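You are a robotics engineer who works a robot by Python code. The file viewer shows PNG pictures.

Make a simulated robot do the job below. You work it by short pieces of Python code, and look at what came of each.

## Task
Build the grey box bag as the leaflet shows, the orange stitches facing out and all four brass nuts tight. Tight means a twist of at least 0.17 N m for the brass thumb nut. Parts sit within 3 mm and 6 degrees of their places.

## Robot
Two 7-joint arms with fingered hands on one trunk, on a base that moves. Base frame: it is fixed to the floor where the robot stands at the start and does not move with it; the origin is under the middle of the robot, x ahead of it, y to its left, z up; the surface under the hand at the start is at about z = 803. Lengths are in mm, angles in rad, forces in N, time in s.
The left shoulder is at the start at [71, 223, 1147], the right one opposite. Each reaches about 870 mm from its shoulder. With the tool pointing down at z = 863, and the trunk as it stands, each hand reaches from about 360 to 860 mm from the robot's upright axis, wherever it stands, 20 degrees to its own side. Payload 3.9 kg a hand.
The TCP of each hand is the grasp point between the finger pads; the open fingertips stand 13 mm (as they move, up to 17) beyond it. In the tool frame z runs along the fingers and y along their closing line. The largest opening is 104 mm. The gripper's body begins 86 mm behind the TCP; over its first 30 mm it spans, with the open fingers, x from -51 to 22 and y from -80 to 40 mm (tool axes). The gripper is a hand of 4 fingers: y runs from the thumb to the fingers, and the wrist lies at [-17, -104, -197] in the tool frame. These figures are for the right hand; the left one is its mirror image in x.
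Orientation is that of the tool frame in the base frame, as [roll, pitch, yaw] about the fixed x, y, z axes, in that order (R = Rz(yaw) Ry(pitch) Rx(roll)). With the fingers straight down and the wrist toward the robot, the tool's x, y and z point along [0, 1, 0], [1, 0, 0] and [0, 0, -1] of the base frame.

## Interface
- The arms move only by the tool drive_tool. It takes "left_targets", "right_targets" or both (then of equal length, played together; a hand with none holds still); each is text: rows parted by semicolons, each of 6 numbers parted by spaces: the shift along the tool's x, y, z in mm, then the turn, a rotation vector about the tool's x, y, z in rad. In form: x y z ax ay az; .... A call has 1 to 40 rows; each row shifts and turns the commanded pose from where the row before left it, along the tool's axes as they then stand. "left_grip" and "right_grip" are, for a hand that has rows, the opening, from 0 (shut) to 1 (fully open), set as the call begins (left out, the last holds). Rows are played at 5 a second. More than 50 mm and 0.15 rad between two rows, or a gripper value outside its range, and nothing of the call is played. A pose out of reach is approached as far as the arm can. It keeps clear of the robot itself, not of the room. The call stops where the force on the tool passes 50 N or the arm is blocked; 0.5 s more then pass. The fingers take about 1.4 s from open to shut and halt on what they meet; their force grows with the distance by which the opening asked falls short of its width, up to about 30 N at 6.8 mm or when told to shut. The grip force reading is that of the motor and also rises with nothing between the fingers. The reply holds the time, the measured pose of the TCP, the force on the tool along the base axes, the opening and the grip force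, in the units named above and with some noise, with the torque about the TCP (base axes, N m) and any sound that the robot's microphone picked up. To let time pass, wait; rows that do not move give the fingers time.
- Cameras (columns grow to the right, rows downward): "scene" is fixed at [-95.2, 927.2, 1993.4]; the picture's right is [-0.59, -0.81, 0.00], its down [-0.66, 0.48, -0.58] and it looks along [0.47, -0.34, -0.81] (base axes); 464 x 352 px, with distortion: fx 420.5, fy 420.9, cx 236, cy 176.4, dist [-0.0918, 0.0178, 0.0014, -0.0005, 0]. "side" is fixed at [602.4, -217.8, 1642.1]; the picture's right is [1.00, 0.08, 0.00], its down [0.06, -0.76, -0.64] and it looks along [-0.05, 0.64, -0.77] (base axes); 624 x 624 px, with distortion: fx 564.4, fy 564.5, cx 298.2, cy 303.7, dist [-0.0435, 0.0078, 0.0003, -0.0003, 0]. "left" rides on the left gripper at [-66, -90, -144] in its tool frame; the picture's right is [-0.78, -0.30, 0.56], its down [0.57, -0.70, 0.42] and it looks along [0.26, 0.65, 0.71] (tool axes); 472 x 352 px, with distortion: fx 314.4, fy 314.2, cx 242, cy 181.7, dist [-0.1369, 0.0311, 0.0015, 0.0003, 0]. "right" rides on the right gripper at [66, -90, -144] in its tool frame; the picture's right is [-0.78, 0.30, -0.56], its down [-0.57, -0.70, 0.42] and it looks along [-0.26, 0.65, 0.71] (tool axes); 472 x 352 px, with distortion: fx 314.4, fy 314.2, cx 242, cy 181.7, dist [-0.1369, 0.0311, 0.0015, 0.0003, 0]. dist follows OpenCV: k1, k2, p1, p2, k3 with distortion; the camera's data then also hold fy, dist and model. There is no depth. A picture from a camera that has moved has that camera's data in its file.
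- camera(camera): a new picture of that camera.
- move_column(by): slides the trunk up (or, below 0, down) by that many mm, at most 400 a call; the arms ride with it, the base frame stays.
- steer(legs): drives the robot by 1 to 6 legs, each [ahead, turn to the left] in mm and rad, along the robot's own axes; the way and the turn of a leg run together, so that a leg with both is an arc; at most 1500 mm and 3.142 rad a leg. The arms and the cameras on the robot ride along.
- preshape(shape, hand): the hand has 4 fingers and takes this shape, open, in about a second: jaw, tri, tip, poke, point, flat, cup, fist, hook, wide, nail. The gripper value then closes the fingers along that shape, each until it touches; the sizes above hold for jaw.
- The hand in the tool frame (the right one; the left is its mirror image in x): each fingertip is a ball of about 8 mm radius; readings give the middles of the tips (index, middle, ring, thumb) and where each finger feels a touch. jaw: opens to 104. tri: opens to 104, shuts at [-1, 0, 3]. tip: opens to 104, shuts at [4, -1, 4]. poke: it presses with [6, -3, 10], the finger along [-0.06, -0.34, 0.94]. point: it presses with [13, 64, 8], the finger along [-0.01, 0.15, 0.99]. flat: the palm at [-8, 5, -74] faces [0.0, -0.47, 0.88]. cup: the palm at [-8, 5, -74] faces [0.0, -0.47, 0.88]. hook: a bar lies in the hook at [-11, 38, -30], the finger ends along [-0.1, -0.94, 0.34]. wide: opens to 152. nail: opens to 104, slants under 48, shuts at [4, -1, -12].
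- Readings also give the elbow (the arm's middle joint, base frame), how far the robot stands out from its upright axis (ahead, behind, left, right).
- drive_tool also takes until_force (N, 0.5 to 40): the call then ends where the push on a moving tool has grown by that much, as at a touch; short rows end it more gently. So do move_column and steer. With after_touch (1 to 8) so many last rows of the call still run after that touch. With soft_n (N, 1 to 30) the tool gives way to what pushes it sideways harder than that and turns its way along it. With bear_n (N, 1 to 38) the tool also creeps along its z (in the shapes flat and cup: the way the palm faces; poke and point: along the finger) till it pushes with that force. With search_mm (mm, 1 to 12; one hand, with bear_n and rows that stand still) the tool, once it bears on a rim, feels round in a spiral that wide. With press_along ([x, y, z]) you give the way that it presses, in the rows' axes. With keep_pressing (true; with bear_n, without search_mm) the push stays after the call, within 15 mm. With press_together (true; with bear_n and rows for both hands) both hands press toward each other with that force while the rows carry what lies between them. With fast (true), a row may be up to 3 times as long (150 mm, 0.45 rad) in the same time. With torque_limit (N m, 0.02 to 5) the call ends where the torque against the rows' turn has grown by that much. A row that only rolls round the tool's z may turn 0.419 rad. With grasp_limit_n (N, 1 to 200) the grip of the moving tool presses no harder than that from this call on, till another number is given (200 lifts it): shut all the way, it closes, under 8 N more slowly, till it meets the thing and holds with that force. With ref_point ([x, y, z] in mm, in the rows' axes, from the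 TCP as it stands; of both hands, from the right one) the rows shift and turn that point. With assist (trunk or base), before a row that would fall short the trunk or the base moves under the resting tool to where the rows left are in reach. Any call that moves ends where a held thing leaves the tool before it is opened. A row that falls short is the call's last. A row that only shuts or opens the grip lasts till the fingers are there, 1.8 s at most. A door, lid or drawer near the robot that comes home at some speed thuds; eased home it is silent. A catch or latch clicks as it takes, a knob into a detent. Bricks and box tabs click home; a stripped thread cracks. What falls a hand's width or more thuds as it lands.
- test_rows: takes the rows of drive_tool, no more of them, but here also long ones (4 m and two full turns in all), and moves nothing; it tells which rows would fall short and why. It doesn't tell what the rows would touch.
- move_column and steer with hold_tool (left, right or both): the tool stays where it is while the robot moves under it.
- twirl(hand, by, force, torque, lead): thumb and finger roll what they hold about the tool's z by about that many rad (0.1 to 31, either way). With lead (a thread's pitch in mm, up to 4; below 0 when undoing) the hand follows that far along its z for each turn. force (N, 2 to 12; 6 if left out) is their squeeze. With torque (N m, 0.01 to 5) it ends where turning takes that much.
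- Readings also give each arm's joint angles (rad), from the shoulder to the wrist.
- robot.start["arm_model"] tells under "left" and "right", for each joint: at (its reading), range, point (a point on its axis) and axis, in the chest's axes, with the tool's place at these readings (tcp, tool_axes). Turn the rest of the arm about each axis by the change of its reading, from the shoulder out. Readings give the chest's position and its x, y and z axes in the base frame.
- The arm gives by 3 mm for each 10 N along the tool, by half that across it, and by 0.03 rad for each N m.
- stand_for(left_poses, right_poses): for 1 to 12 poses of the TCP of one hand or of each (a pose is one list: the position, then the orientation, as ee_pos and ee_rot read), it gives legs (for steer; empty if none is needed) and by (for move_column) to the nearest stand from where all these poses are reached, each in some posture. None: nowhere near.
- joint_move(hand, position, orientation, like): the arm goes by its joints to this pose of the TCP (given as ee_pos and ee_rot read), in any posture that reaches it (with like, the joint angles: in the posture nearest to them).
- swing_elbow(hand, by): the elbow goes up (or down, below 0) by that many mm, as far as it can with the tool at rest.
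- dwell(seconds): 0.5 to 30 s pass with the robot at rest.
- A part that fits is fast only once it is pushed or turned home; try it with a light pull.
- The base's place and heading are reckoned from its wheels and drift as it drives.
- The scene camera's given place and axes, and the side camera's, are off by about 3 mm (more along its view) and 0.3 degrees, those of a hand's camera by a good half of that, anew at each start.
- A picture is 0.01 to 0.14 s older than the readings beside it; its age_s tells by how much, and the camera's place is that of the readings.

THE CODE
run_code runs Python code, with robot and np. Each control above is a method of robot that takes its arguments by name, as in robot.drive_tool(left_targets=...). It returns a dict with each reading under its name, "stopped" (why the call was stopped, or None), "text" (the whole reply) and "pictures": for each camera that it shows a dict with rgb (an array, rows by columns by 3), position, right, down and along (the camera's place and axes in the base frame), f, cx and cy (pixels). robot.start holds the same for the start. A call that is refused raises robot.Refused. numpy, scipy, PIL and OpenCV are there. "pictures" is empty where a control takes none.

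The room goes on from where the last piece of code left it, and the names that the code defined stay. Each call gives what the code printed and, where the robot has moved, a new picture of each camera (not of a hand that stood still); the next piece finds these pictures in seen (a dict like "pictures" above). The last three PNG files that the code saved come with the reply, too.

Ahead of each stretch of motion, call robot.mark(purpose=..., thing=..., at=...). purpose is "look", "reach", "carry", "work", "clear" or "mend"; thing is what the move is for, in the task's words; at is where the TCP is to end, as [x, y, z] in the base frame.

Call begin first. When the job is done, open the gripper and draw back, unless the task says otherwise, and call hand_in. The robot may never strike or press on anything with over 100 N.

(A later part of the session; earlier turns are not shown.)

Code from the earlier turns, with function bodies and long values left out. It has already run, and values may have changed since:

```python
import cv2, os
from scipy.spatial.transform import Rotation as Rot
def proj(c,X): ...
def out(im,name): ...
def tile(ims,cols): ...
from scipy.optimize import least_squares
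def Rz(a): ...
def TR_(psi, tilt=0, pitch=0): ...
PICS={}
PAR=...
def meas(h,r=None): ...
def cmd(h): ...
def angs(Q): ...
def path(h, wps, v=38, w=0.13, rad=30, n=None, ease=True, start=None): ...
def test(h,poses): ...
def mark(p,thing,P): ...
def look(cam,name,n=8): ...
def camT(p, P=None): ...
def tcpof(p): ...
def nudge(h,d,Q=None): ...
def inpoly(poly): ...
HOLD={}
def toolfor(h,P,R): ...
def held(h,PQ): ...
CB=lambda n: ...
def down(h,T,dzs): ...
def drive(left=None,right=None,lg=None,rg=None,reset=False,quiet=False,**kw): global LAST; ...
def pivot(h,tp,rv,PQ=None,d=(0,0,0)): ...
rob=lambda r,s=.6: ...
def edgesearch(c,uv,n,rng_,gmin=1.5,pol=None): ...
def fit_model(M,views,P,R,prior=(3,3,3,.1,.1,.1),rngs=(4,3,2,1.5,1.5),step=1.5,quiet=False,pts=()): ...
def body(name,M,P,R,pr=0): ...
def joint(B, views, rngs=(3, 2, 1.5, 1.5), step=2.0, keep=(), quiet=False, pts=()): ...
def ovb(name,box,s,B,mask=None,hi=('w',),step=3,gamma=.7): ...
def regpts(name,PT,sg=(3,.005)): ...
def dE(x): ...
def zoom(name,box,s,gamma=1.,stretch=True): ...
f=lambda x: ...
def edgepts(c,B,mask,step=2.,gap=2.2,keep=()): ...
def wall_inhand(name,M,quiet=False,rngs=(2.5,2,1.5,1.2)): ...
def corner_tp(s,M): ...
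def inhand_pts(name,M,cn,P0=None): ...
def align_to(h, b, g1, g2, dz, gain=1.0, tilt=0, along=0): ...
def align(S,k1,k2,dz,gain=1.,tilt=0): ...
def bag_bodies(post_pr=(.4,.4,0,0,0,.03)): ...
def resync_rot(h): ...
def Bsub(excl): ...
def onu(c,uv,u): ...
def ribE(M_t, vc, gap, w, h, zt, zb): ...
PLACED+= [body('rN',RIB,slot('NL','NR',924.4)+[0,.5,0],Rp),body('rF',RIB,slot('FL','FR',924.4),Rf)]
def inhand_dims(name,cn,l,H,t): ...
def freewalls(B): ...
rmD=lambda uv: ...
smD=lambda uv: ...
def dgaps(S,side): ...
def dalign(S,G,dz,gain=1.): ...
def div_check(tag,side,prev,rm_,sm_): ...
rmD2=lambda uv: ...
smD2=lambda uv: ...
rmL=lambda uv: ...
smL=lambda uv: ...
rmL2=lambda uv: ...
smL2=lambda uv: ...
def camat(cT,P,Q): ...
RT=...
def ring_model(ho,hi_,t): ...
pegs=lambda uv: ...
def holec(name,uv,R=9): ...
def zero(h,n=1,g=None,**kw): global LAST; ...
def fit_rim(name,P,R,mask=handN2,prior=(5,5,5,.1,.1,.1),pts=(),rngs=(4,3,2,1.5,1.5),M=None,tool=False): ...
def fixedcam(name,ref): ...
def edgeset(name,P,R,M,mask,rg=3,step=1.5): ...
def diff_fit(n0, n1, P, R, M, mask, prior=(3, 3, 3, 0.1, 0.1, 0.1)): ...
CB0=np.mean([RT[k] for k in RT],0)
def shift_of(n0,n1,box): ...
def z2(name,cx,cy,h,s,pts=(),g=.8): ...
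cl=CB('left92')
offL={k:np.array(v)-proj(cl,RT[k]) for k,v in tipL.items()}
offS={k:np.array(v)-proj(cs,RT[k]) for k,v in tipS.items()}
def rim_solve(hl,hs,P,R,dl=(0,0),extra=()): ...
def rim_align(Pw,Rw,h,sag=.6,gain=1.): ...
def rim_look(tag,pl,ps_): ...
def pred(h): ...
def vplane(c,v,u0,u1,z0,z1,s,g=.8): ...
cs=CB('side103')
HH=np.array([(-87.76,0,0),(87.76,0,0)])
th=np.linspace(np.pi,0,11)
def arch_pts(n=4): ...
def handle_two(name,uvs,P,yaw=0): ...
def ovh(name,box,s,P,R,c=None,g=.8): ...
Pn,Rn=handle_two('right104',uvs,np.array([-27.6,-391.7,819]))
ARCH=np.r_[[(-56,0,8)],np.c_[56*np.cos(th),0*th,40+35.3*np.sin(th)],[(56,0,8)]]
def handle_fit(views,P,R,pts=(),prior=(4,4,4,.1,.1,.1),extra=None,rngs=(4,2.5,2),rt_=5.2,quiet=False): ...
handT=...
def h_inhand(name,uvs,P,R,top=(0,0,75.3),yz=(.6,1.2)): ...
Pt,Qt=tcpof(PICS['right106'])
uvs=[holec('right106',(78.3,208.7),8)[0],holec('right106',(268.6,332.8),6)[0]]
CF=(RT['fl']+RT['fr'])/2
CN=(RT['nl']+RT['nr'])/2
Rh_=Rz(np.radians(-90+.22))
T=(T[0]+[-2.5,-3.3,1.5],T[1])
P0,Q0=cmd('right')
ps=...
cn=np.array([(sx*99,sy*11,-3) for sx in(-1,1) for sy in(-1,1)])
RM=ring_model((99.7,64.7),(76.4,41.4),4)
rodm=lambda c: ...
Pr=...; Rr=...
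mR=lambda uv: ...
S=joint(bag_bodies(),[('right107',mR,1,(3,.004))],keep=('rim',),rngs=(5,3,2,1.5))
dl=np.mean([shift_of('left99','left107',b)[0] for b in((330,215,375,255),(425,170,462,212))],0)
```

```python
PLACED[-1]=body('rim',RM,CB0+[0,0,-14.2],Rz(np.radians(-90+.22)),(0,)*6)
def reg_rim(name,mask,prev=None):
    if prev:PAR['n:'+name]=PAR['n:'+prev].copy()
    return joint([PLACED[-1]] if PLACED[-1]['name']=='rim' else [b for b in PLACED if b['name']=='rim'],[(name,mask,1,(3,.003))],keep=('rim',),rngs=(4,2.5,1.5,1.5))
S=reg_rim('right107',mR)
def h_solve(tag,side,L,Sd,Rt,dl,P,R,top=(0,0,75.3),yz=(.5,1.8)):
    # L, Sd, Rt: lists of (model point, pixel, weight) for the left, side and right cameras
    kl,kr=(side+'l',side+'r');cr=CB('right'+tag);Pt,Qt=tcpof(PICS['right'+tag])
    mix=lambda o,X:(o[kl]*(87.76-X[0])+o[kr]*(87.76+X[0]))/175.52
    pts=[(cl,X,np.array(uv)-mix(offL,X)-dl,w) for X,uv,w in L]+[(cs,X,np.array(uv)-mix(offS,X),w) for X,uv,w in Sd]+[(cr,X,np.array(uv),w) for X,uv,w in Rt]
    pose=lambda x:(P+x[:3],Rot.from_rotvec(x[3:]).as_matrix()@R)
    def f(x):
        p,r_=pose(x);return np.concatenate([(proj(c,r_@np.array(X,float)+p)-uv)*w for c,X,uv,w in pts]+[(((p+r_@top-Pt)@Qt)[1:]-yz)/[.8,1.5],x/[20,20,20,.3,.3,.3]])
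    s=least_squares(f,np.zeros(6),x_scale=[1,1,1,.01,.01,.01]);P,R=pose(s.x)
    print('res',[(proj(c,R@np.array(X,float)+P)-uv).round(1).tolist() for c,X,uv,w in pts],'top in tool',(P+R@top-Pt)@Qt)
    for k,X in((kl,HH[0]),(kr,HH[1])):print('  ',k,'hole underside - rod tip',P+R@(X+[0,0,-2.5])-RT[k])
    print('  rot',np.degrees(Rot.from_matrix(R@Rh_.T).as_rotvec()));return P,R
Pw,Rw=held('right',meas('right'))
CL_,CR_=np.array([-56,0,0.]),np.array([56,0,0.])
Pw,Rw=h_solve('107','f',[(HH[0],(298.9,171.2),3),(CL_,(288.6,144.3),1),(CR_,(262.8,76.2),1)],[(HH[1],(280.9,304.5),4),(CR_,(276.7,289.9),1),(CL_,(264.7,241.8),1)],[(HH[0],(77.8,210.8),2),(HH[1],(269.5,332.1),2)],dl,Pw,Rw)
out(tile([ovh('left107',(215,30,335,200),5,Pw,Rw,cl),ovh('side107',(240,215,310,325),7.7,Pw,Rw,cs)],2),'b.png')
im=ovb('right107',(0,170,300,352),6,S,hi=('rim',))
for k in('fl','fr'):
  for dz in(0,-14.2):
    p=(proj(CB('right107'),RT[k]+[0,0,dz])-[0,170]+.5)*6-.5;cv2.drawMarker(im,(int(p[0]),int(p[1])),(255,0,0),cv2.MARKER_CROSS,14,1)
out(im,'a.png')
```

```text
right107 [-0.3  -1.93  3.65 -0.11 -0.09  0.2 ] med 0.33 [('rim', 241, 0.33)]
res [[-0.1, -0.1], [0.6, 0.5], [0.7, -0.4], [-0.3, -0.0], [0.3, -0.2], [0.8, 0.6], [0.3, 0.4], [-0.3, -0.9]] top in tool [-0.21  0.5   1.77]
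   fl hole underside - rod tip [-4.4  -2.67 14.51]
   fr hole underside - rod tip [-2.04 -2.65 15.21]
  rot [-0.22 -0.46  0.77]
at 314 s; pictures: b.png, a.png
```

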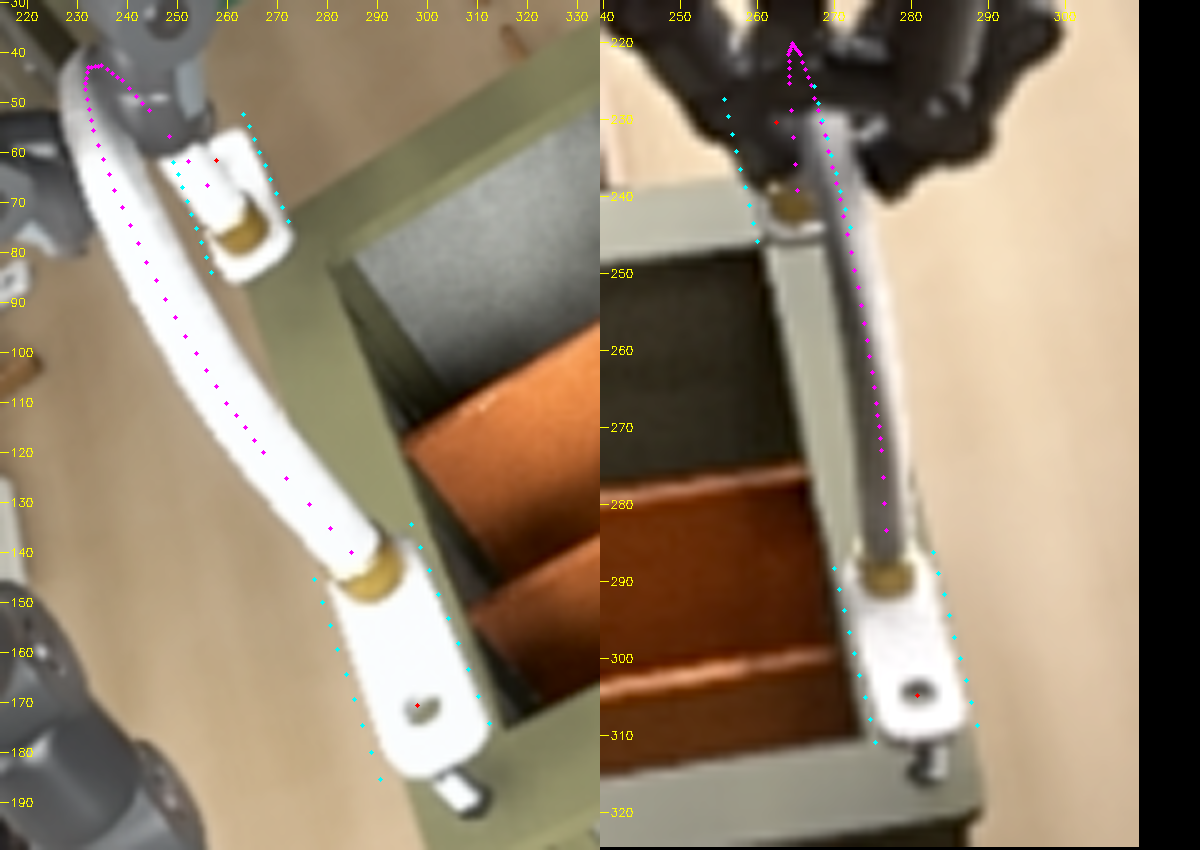

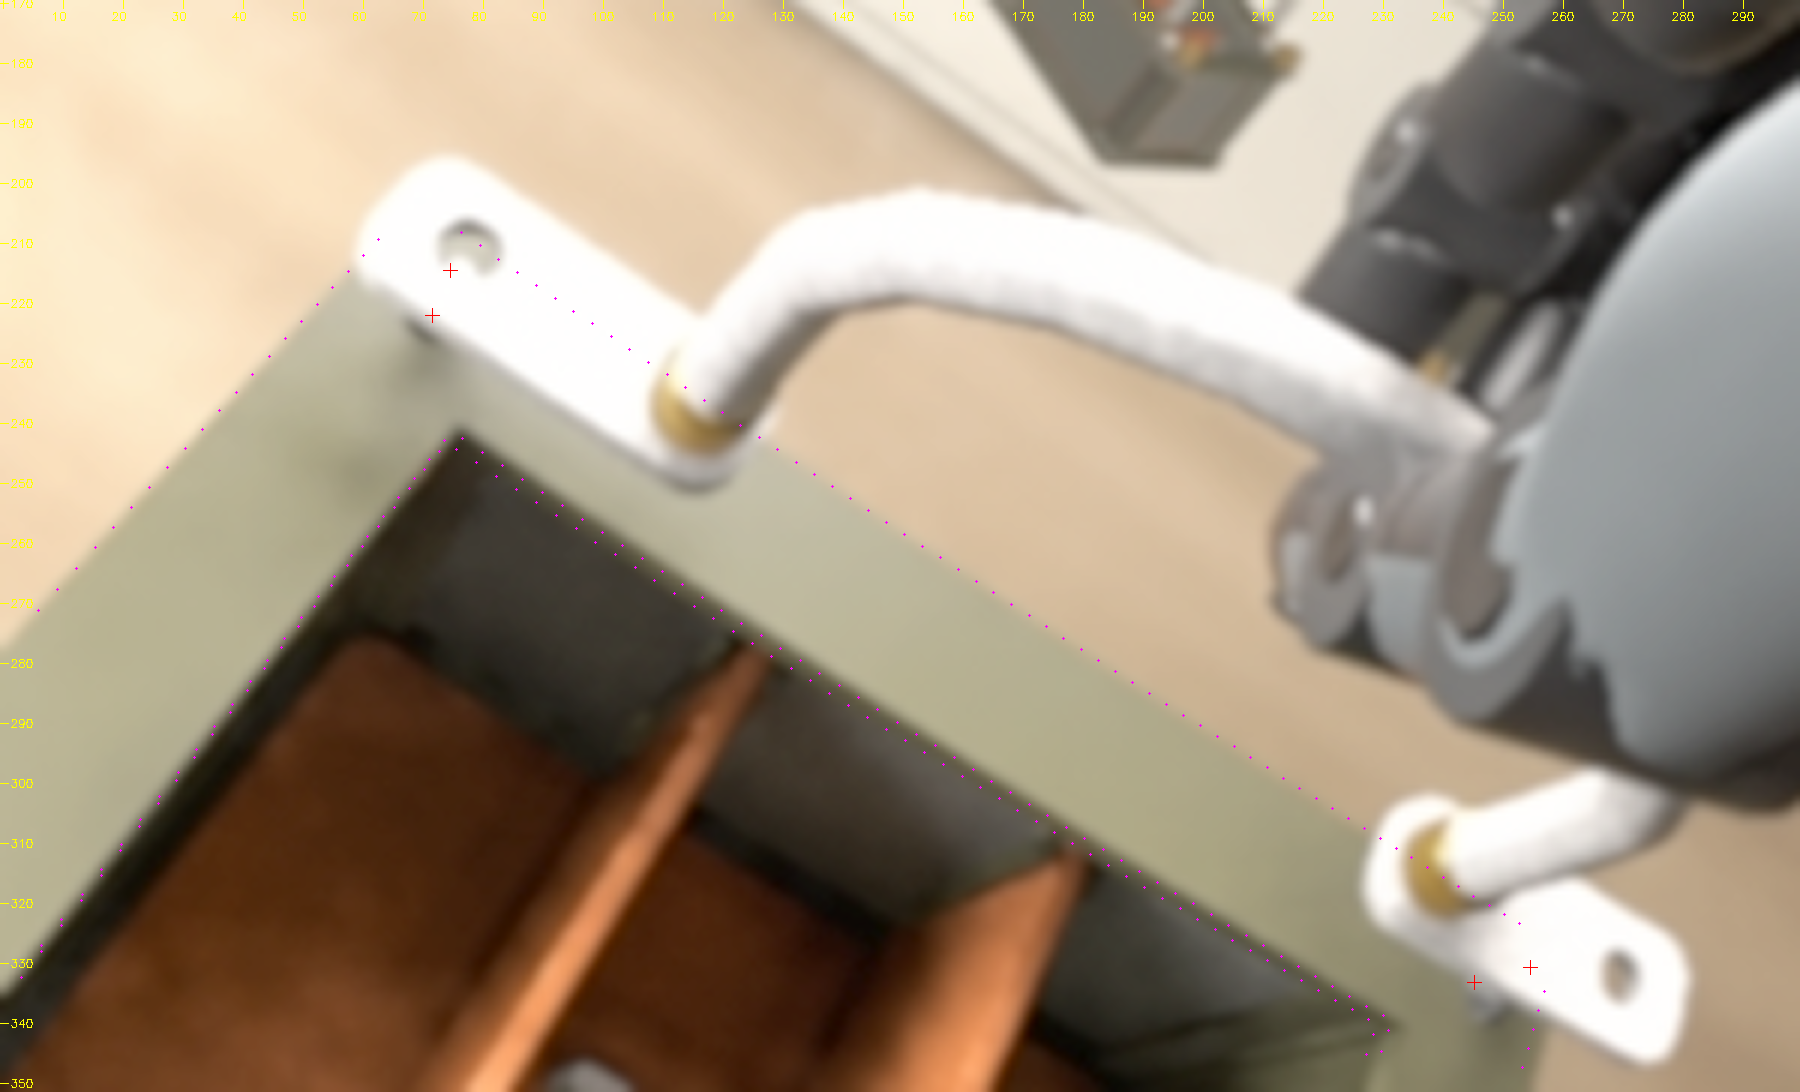

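```python
rimb=PLACED[-1];WC={'fl':(-76.4,41.4,0),'fr':(76.4,41.4,0),'nl':(-76.4,-41.4,0),'nr':(76.4,-41.4,0)}
def reg_rim(name,mask,pts,prev=None):
    if prev:PAR['n:'+name]=PAR['n:'+prev].copy()
    regpts(name,[(rimb['P']+rimb['R']@np.array(X,float),np.array(uv)) for X,uv in pts],(3,.003))
    return joint([rimb],[(name,mask,.6,(3,.003))],keep=('rim',),rngs=(1.5,1.2),pts=[(name,'rim',X,np.array(uv),4) for X,uv in pts])
S=reg_rim('right107',mR,[(WC['fl'],(76.3,241.0)),(WC['fr'],(233.3,340.3)),((-87.76,52.77,14.2),(76.2,215.3)),((87.76,52.77,0),(247.7,335))])
args=([(HH[0],(298.9,171.2),3),(CL_,(288.6,144.3),1),(CR_,(262.8,76.2),1)],[(HH[1],(280.9,304.5),4),(CR_,(276.7,289.9),1),(CL_,(264.7,241.8),1)],[(HH[0],(77.8,210.8),2),(HH[1],(269.5,332.1),2)])
Pw,Rw=h_solve('107','f',*args,dl,Pw,Rw)
def ovr(name,box,s,ks):
    im=ovb(name,box,s,[rimb],hi=('rim',))
    for k in ks:
      for dz in(0,-14.2):
        p=(proj(CB(name),RT[k]+[0,0,dz])-box[:2]+.5)*s-.5;cv2.drawMarker(im,(int(p[0]),int(p[1])),(255,0,0),cv2.MARKER_CROSS,14,1)
    return im
out(ovr('right107',(0,170,300,352),6,('fl','fr')),'a.png')
```

```text
regpts [ 0.12 -0.77  1.67 -0.09 -0.03  0.23] [-0.13  0.87  0.37  0.24 -0.1  -0.44 -0.11 -0.77]
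   right107 [ 0.19 -1.54  1.6  -0.04 -0.03  0.41] med 0.63 [('rim', 235, 0.63)]
res [[0.3, -0.1], [1.0, 0.8], [1.2, 0.7], [-0.1, 0.1], [0.4, -0.2], [0.5, 0.2], [0.4, -0.4], [0.3, -0.3]] top in tool [-1.08  0.54 -0.08]
   fl hole underside - rod tip [-4.93 -1.84 15.22]
   fr hole underside - rod tip [-1.65 -1.79 13.76]
  rot [0.48 0.07 1.07]
at 314 s; pictures: a.png
```

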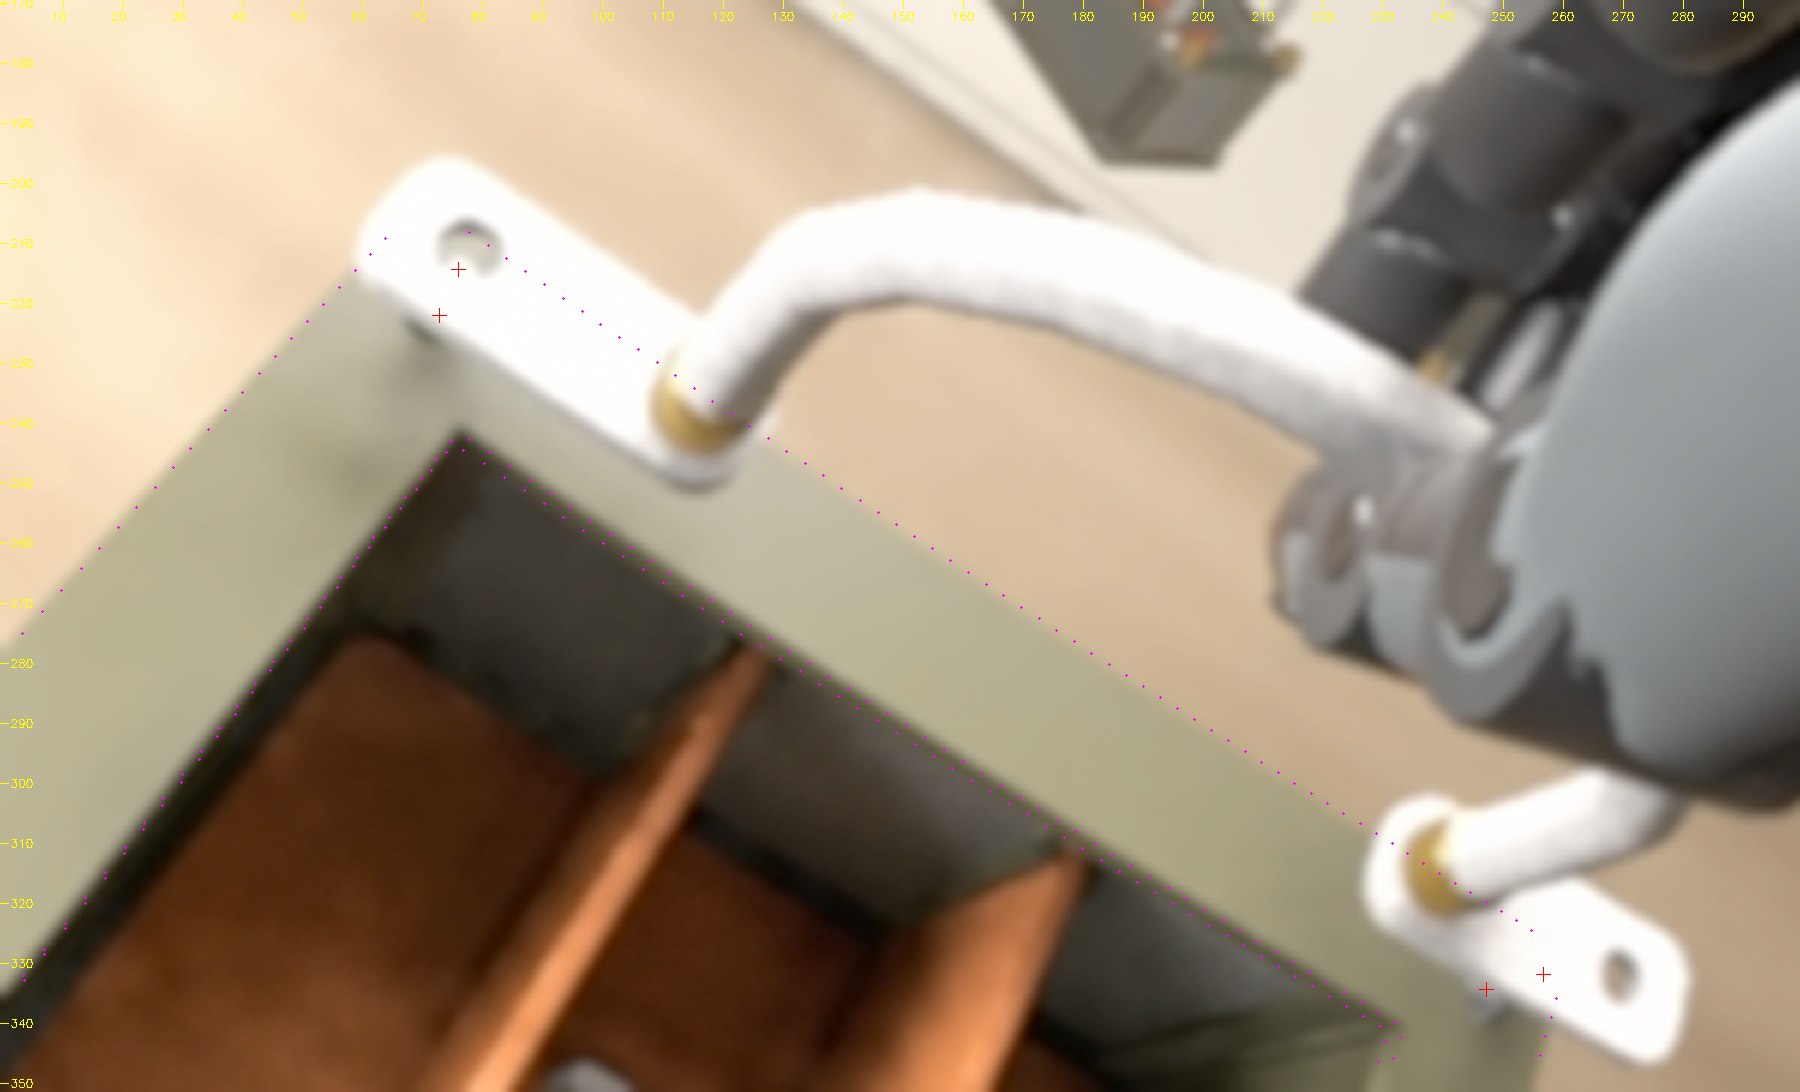

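```python
def h_align(Pw,Rw,C,h,gain=1.,lead=0):
    Rt=Rot.from_euler('x',lead,degrees=True).as_matrix()@Rh_
    rv=np.degrees(Rot.from_matrix(Rt@Rw.T).as_rotvec());Pm,Qm=meas('right');d=C+[0,0,2.5+h]-Pw;print('shift',d,'turn',rv)
    return pivot('right',(Pw-Pm)@Qm,rv*gain,None,d*[gain,gain,1])
T=h_align(Pw,Rw,CF,3.0,.97)
r=drive(right=path('right',[T],n=3,ease=False),until_force=2)
def h_look(tag,side,h,ur,prev):
    for cam in('right','side','left'):look(cam,cam+tag,12)
    dl=np.mean([shift_of(LREF,'left'+tag,b)[0] for b in((330,215,375,255),(425,170,462,212))],0);print('left shift',dl)
    C=CF if side=='f' else CN;W=lambda X:C+[0,0,2.5+h]+Rh_@X;kl,kr=side+'l',side+'r';PAR['n:right'+tag]=PAR['n:right'+prev].copy()
    pl=[proj(cl,W(X))+offL[k]+dl for X,k in((HH[0],kl),(CL_,kl),(CR_,kr),(HH[1],kr))];ps_=[proj(cs,W(X))+offS[k] for X,k in((HH[1],kr),(CR_,kr),(CL_,kl),(HH[0],kl))];print(np.round(pl,1).tolist(),np.round(ps_,1).tolist())
    out(tile([z2('left'+tag,int(p[0]),int(p[1]),11,16,[p]) for p in pl]+[z2('right'+tag,*ur[0],11,16)]+[z2('side'+tag,int(p[0]),int(p[1]),7,25,[p]) for p in ps_]+[z2('right'+tag,*ur[1],11,16)],5),'b.png')
    out(ovr('right'+tag,(0,160,300,352),6,(kl,kr)),'a.png');return dl
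LREF='left99'
dl=h_look('108','f',3,[(77,210),(269,332)],'107')
```

```text
shift [  3.29   1.83 -11.49] turn [-0.48 -0.07 -1.07]
R t 315.3 P [  53.1    3.7 1025.2] ang [ 2.21  0.92 -4.27] dP [ 1.3  3.4 -0.2] dR [ 0.02 -0.12 -0.01] F [-0.5  0.2 -0.9] M [ 0.01 -0.02 -0.04] w 7.5 g 12.0 
   q [0.496, 0.384, -1.197, 1.808, -0.103, -1.379, 1.337] elb [-214. -334. 1194.] tips [[7.7, 11.1, 4.7], [-11.1, 11.5, 2.7], [-30.0, -5.4, -64.5], [0.6, -11.3, 2.8]]
   >> right_touch: [[8.3, 6.4, 2.8], [-10.2, 5.4, 2.3], -, [0.0, -4.7, 1.7]]
   >> right joints allow a turn about the tool's z of: [1.047, -4.363]
left shift [-0.2  -0.03]
[[300.7, 181.7], [291.9, 155.5], [267.3, 85.0], [262.1, 70.1]] [[281.8, 307.9], [278.4, 293.1], [267.8, 245.9], [265.1, 233.7]]
at 315 s; pictures: scene, right, side, b.png, a.png
```

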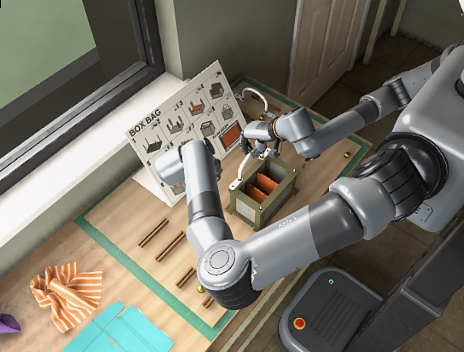

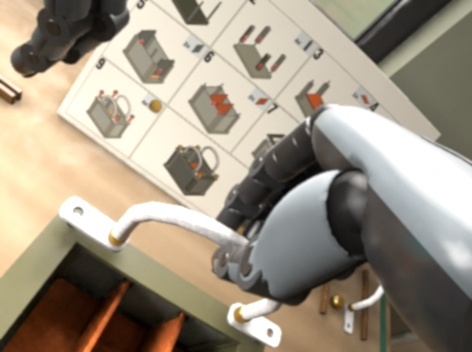

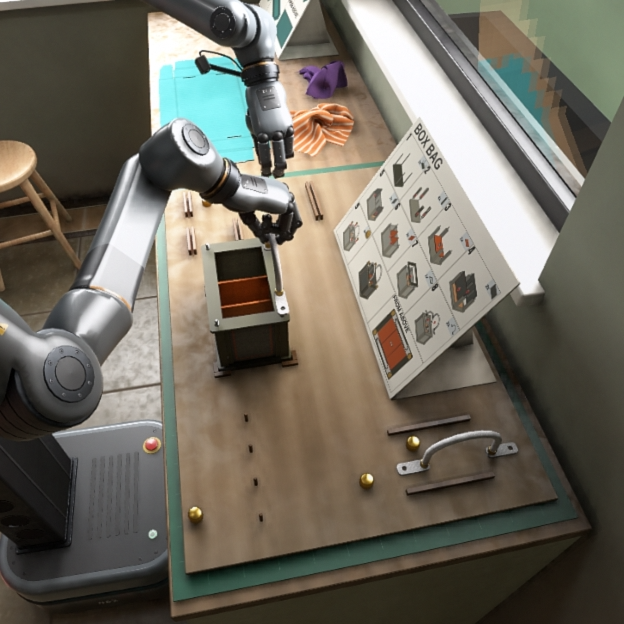

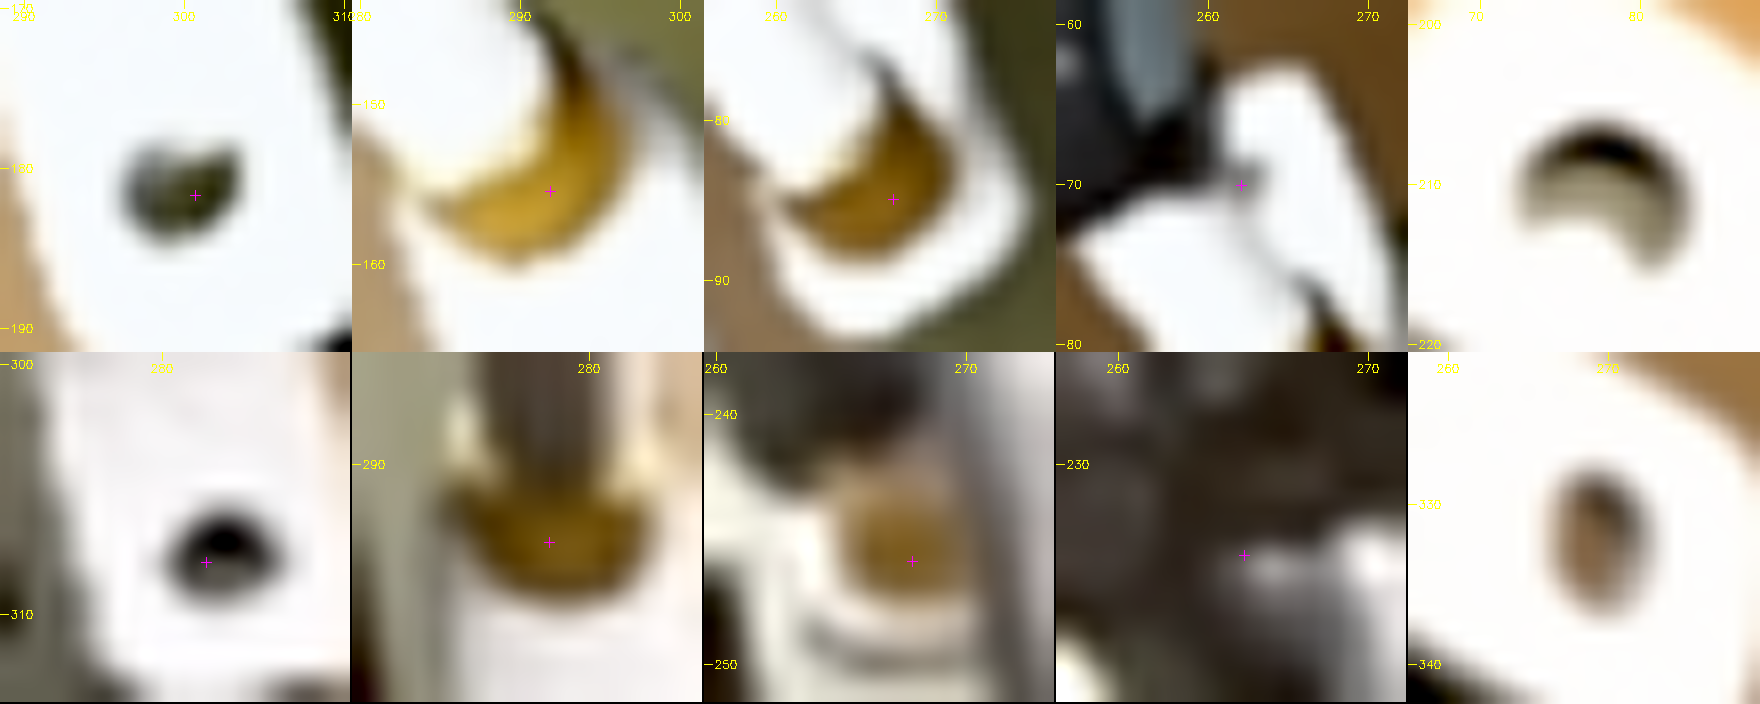

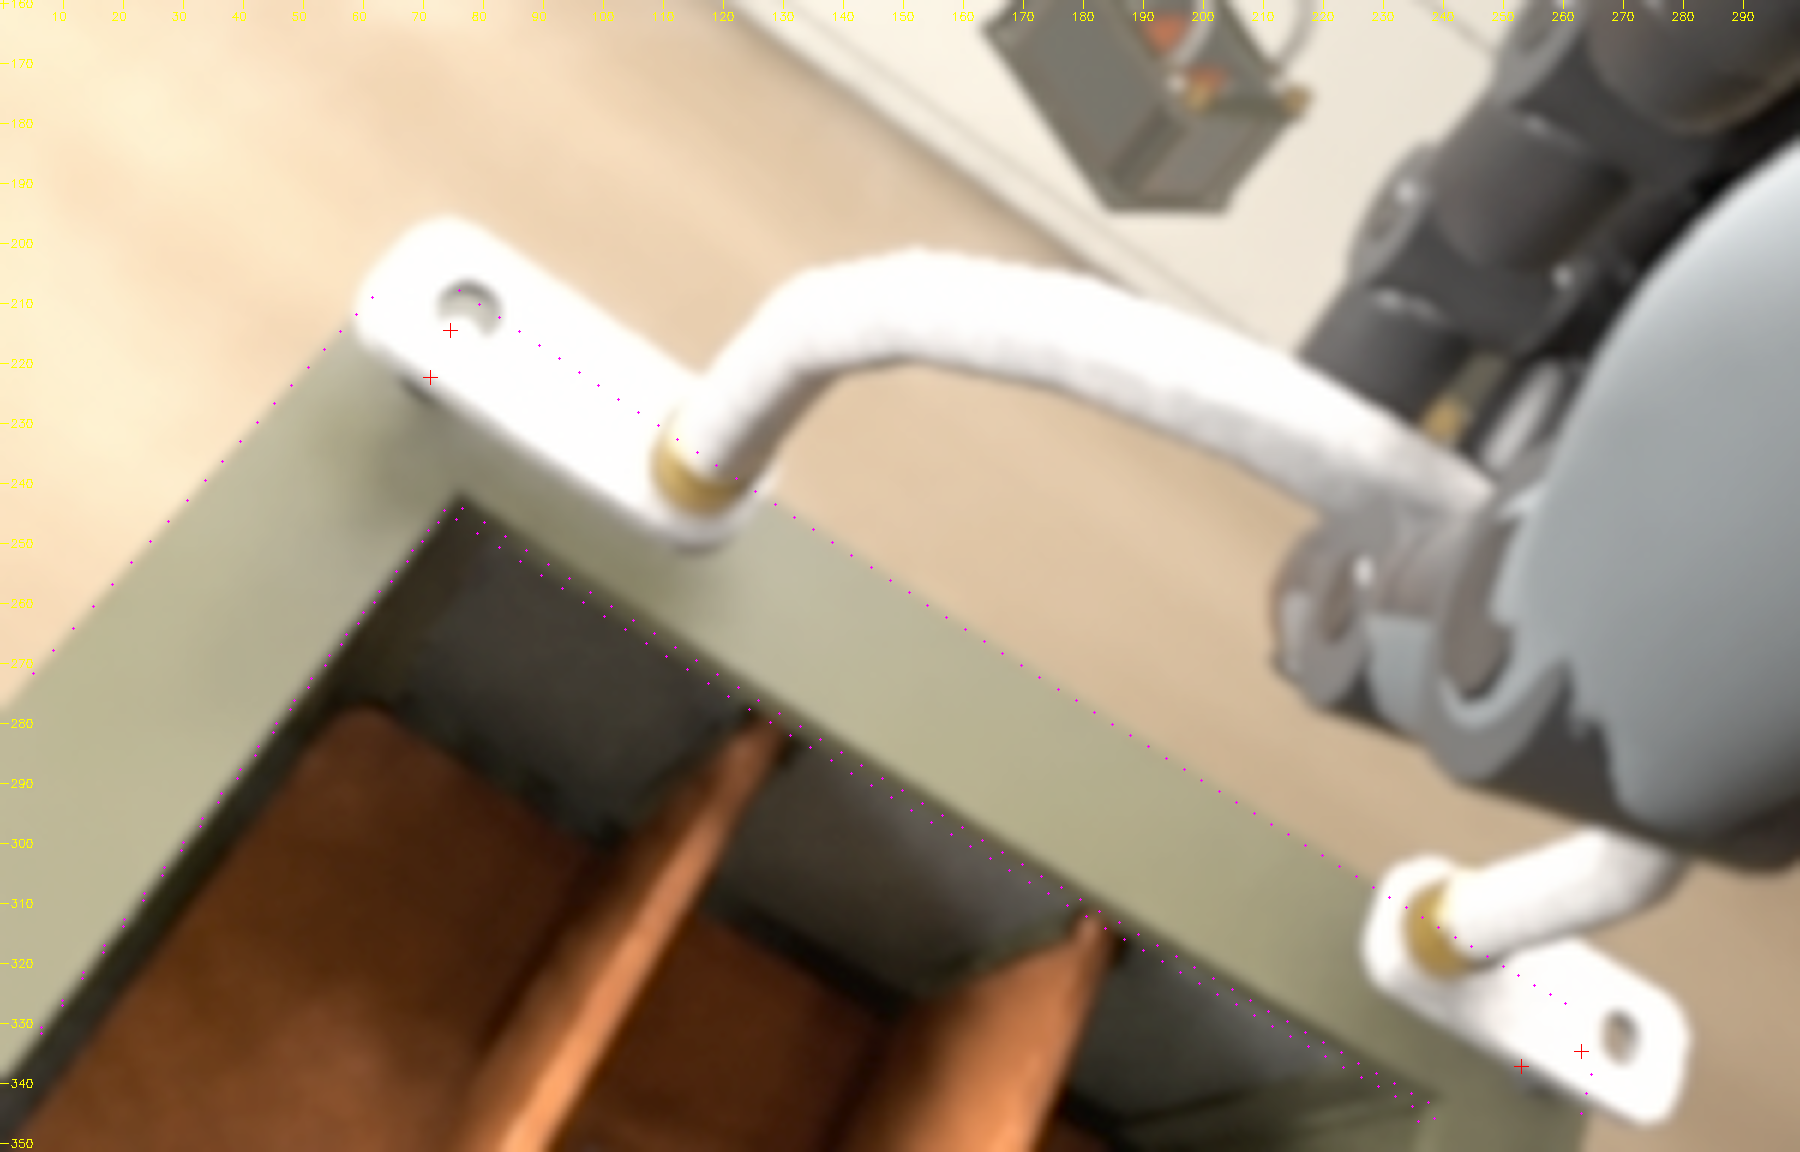

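```python
S=reg_rim('right108',mR,[(WC['fl'],(76.0,241.6)),(WC['fr'],(239.8,342.5)),((-87.76,52.77,14.2),(75.4,215.2))])
Pw,Rw=h_solve('108','f',[(HH[0],(299.85,181.3),3),(CL_,(290.0,153.7),1),(CR_,(265.8,83.6),1)],[(HH[1],(282.4,307.7),4),(CR_,(278.5,293.2),1),(CL_,(267.6,245.5),1)],[(HH[0],(77.7,211.0),2),(HH[1],(269.5,332.2),2)],dl,Pw+[3,2,-11],Rh_)
```

```text
regpts [-0.78 -0.93  1.99 -0.03  0.01  0.05] [-0.17  0.99  0.04 -0.17  0.14 -0.82]
   right108 [-0.65 -1.62  2.06  0.03  0.02  0.2 ] med 0.53 [('rim', 242, 0.53)]
res [[0.1, -0.2], [1.0, 1.0], [0.7, 0.8], [-0.2, -0.0], [0.3, -0.2], [0.5, 0.4], [0.4, -0.1], [0.0, -0.5]] top in tool [-0.6   0.52  0.81]
   fl hole underside - rod tip [ 0.42 -0.74  3.26]
   fr hole underside - rod tip [ 0.57 -0.74  4.28]
  rot [-0.33 -0.05  0.05]
at 315 s; pictures: none, as the robot has not moved
```

```python
T=nudge('right',[-0.4,0.6,-1.5])
mark('work','first handle',T[0]-[0,0,17])
r=drive(right=[T]+down('right',T,[1.5,3.5,6,9]),until_force=1.8)
dl=h_look('109','f',-6.7,[(77,210),(269,332)],'108')
```

```text
R t 316.6 P [  52.3    4.6 1014.7] ang [ 2.15  0.98 -4.27] dP [ 0.9  3.7 -0.2] dR [ 0.08 -0.11 -0.06] F [ 0.1 -0.5 -0.6] M [0.   0.   0.02] w 6.8 g 12.0 
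   q [0.487, 0.379, -1.208, 1.78, -0.119, -1.356, 1.349] elb [-219. -332. 1191.] tips [[7.7, 11.1, 4.7], [-11.4, 10.9, 4.4], [-30.0, -5.4, -64.5], [0.6, -11.3, 2.8]]
   >> right_touch: [[7.9, 6.6, 3.7], [-11.7, 4.5, 3.4], -, [-0.2, -5.0, 2.1]]
   >> right joints allow a turn about the tool's z of: [1.047, -4.363]
left shift [-0.27  0.11]
[[305.2, 186.4], [296.3, 160.5], [271.3, 90.3], [266.0, 75.3]] [[281.9, 311.8], [278.6, 297.0], [268.1, 249.8], [265.3, 237.6]]
at 317 s; pictures: scene, right, side, b.png, a.png
```

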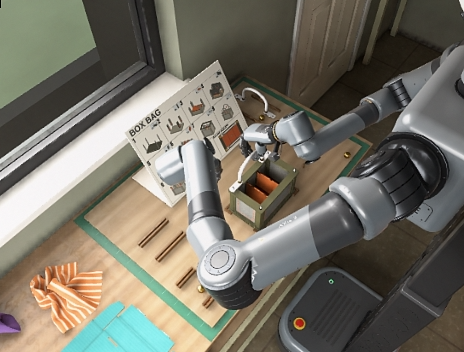

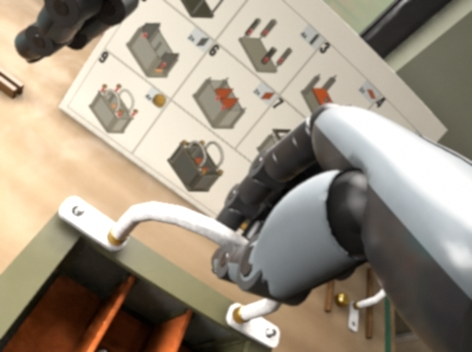

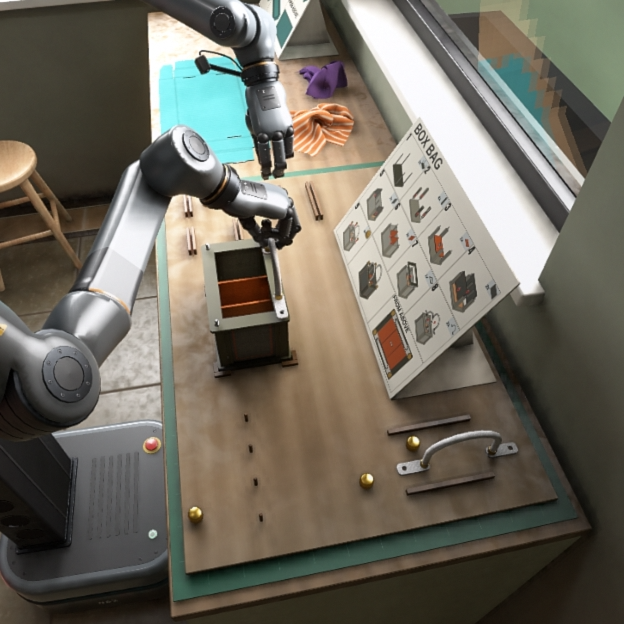

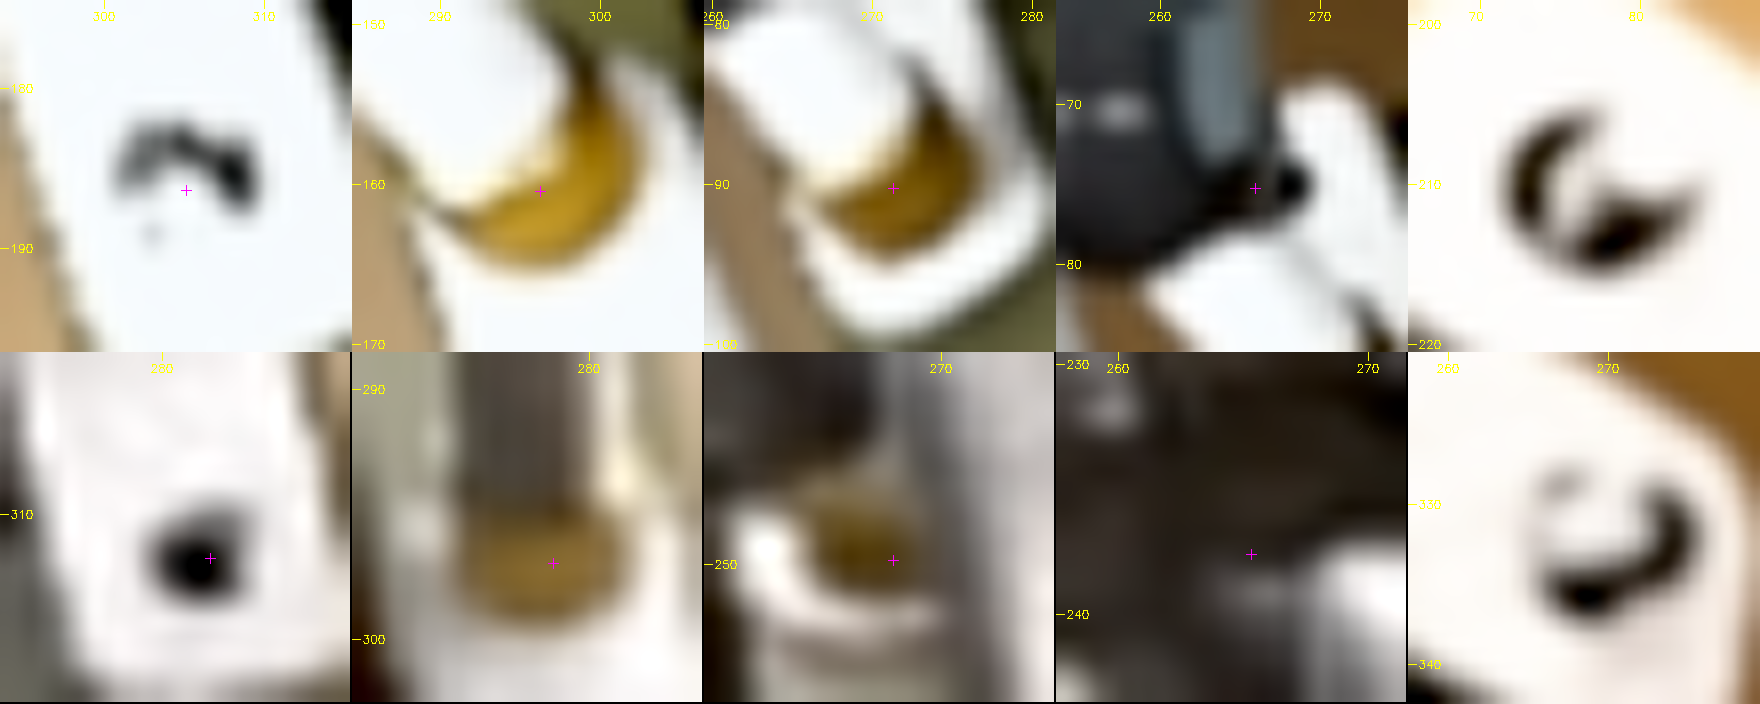

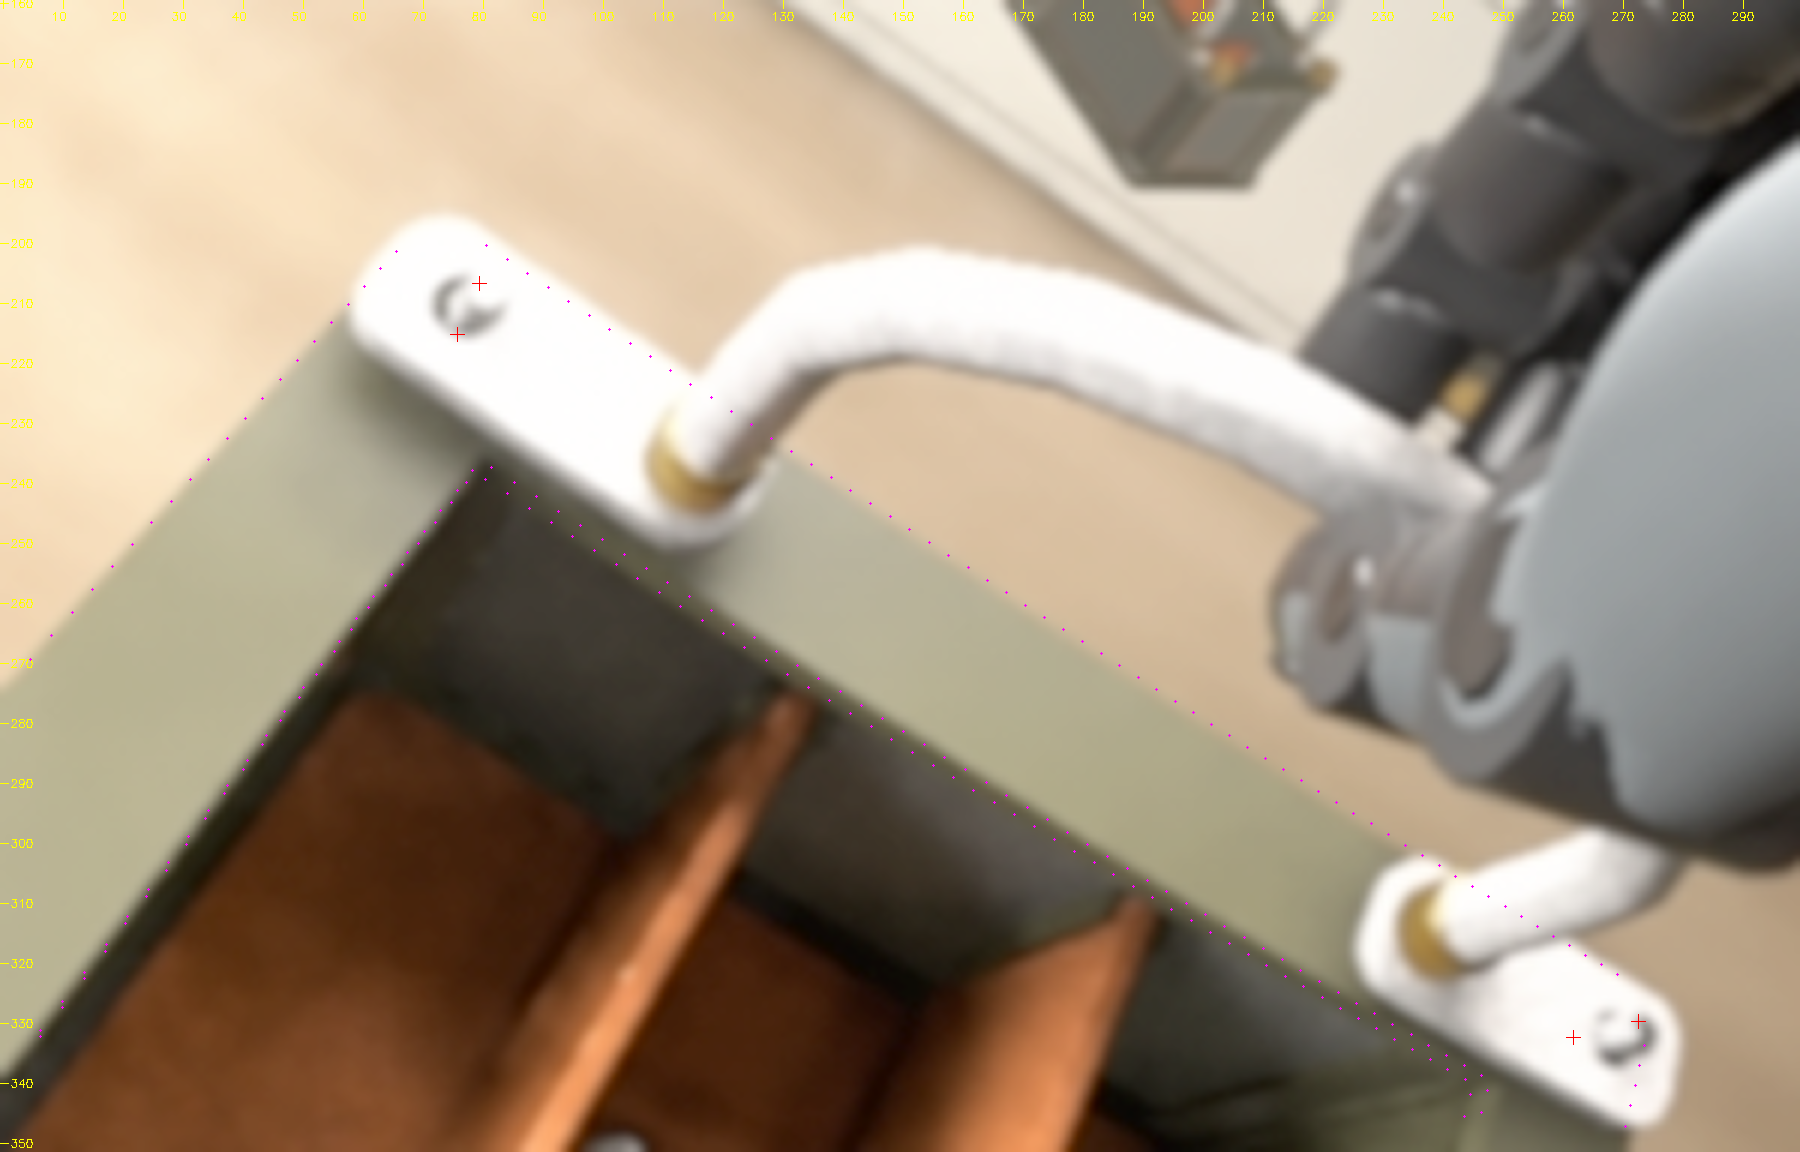

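```python
T=cmd('right')
r=drive(right=down('right',T,[2.5,5,7,8.5,10,11.5]),until_force=2.5)
for cam in('right','side','left'):look(cam,cam+'110',8)
out(tile([zoom('left110',(215,30,345,215),5,.8),zoom('side110',(240,215,310,335),7.7,.8)],2),'b.png');out(zoom('right110',(0,160,300,352),5,.9),'a.png')
```

```text
R t 318.0 P [  53.2    5.3 1010.6] ang [ 2.32  0.98 -4.5 ] dP [1.8 4.4 0. ] dR [ 0.09 -0.34  0.1 ] F [-1.2  0.4  1.6] M [-0.   -0.01 -0.02] w 6.8 g 12.4 
   q [0.483, 0.375, -1.21, 1.768, -0.124, -1.344, 1.353] elb [-219. -330. 1188.] tips [[7.7, 11.1, 4.7], [-11.4, 10.9, 4.4], [-30.0, -5.4, -64.5], [0.6, -11.3, 2.8]]
   >> right_touch: [[8.3, 6.0, 2.5], [-11.1, 5.3, 1.6], -, [-0.6, -4.5, 1.8]]
   >> right joints allow a turn about the tool's z of: [1.047, -4.363]
   >> stopped in row 4 (right hand): the force on the tool changed by as much as was asked; the commanded pose now lies on the row's line, as far along as the tool got
at 318 s; pictures: scene, right, side, b.png, a.png
```

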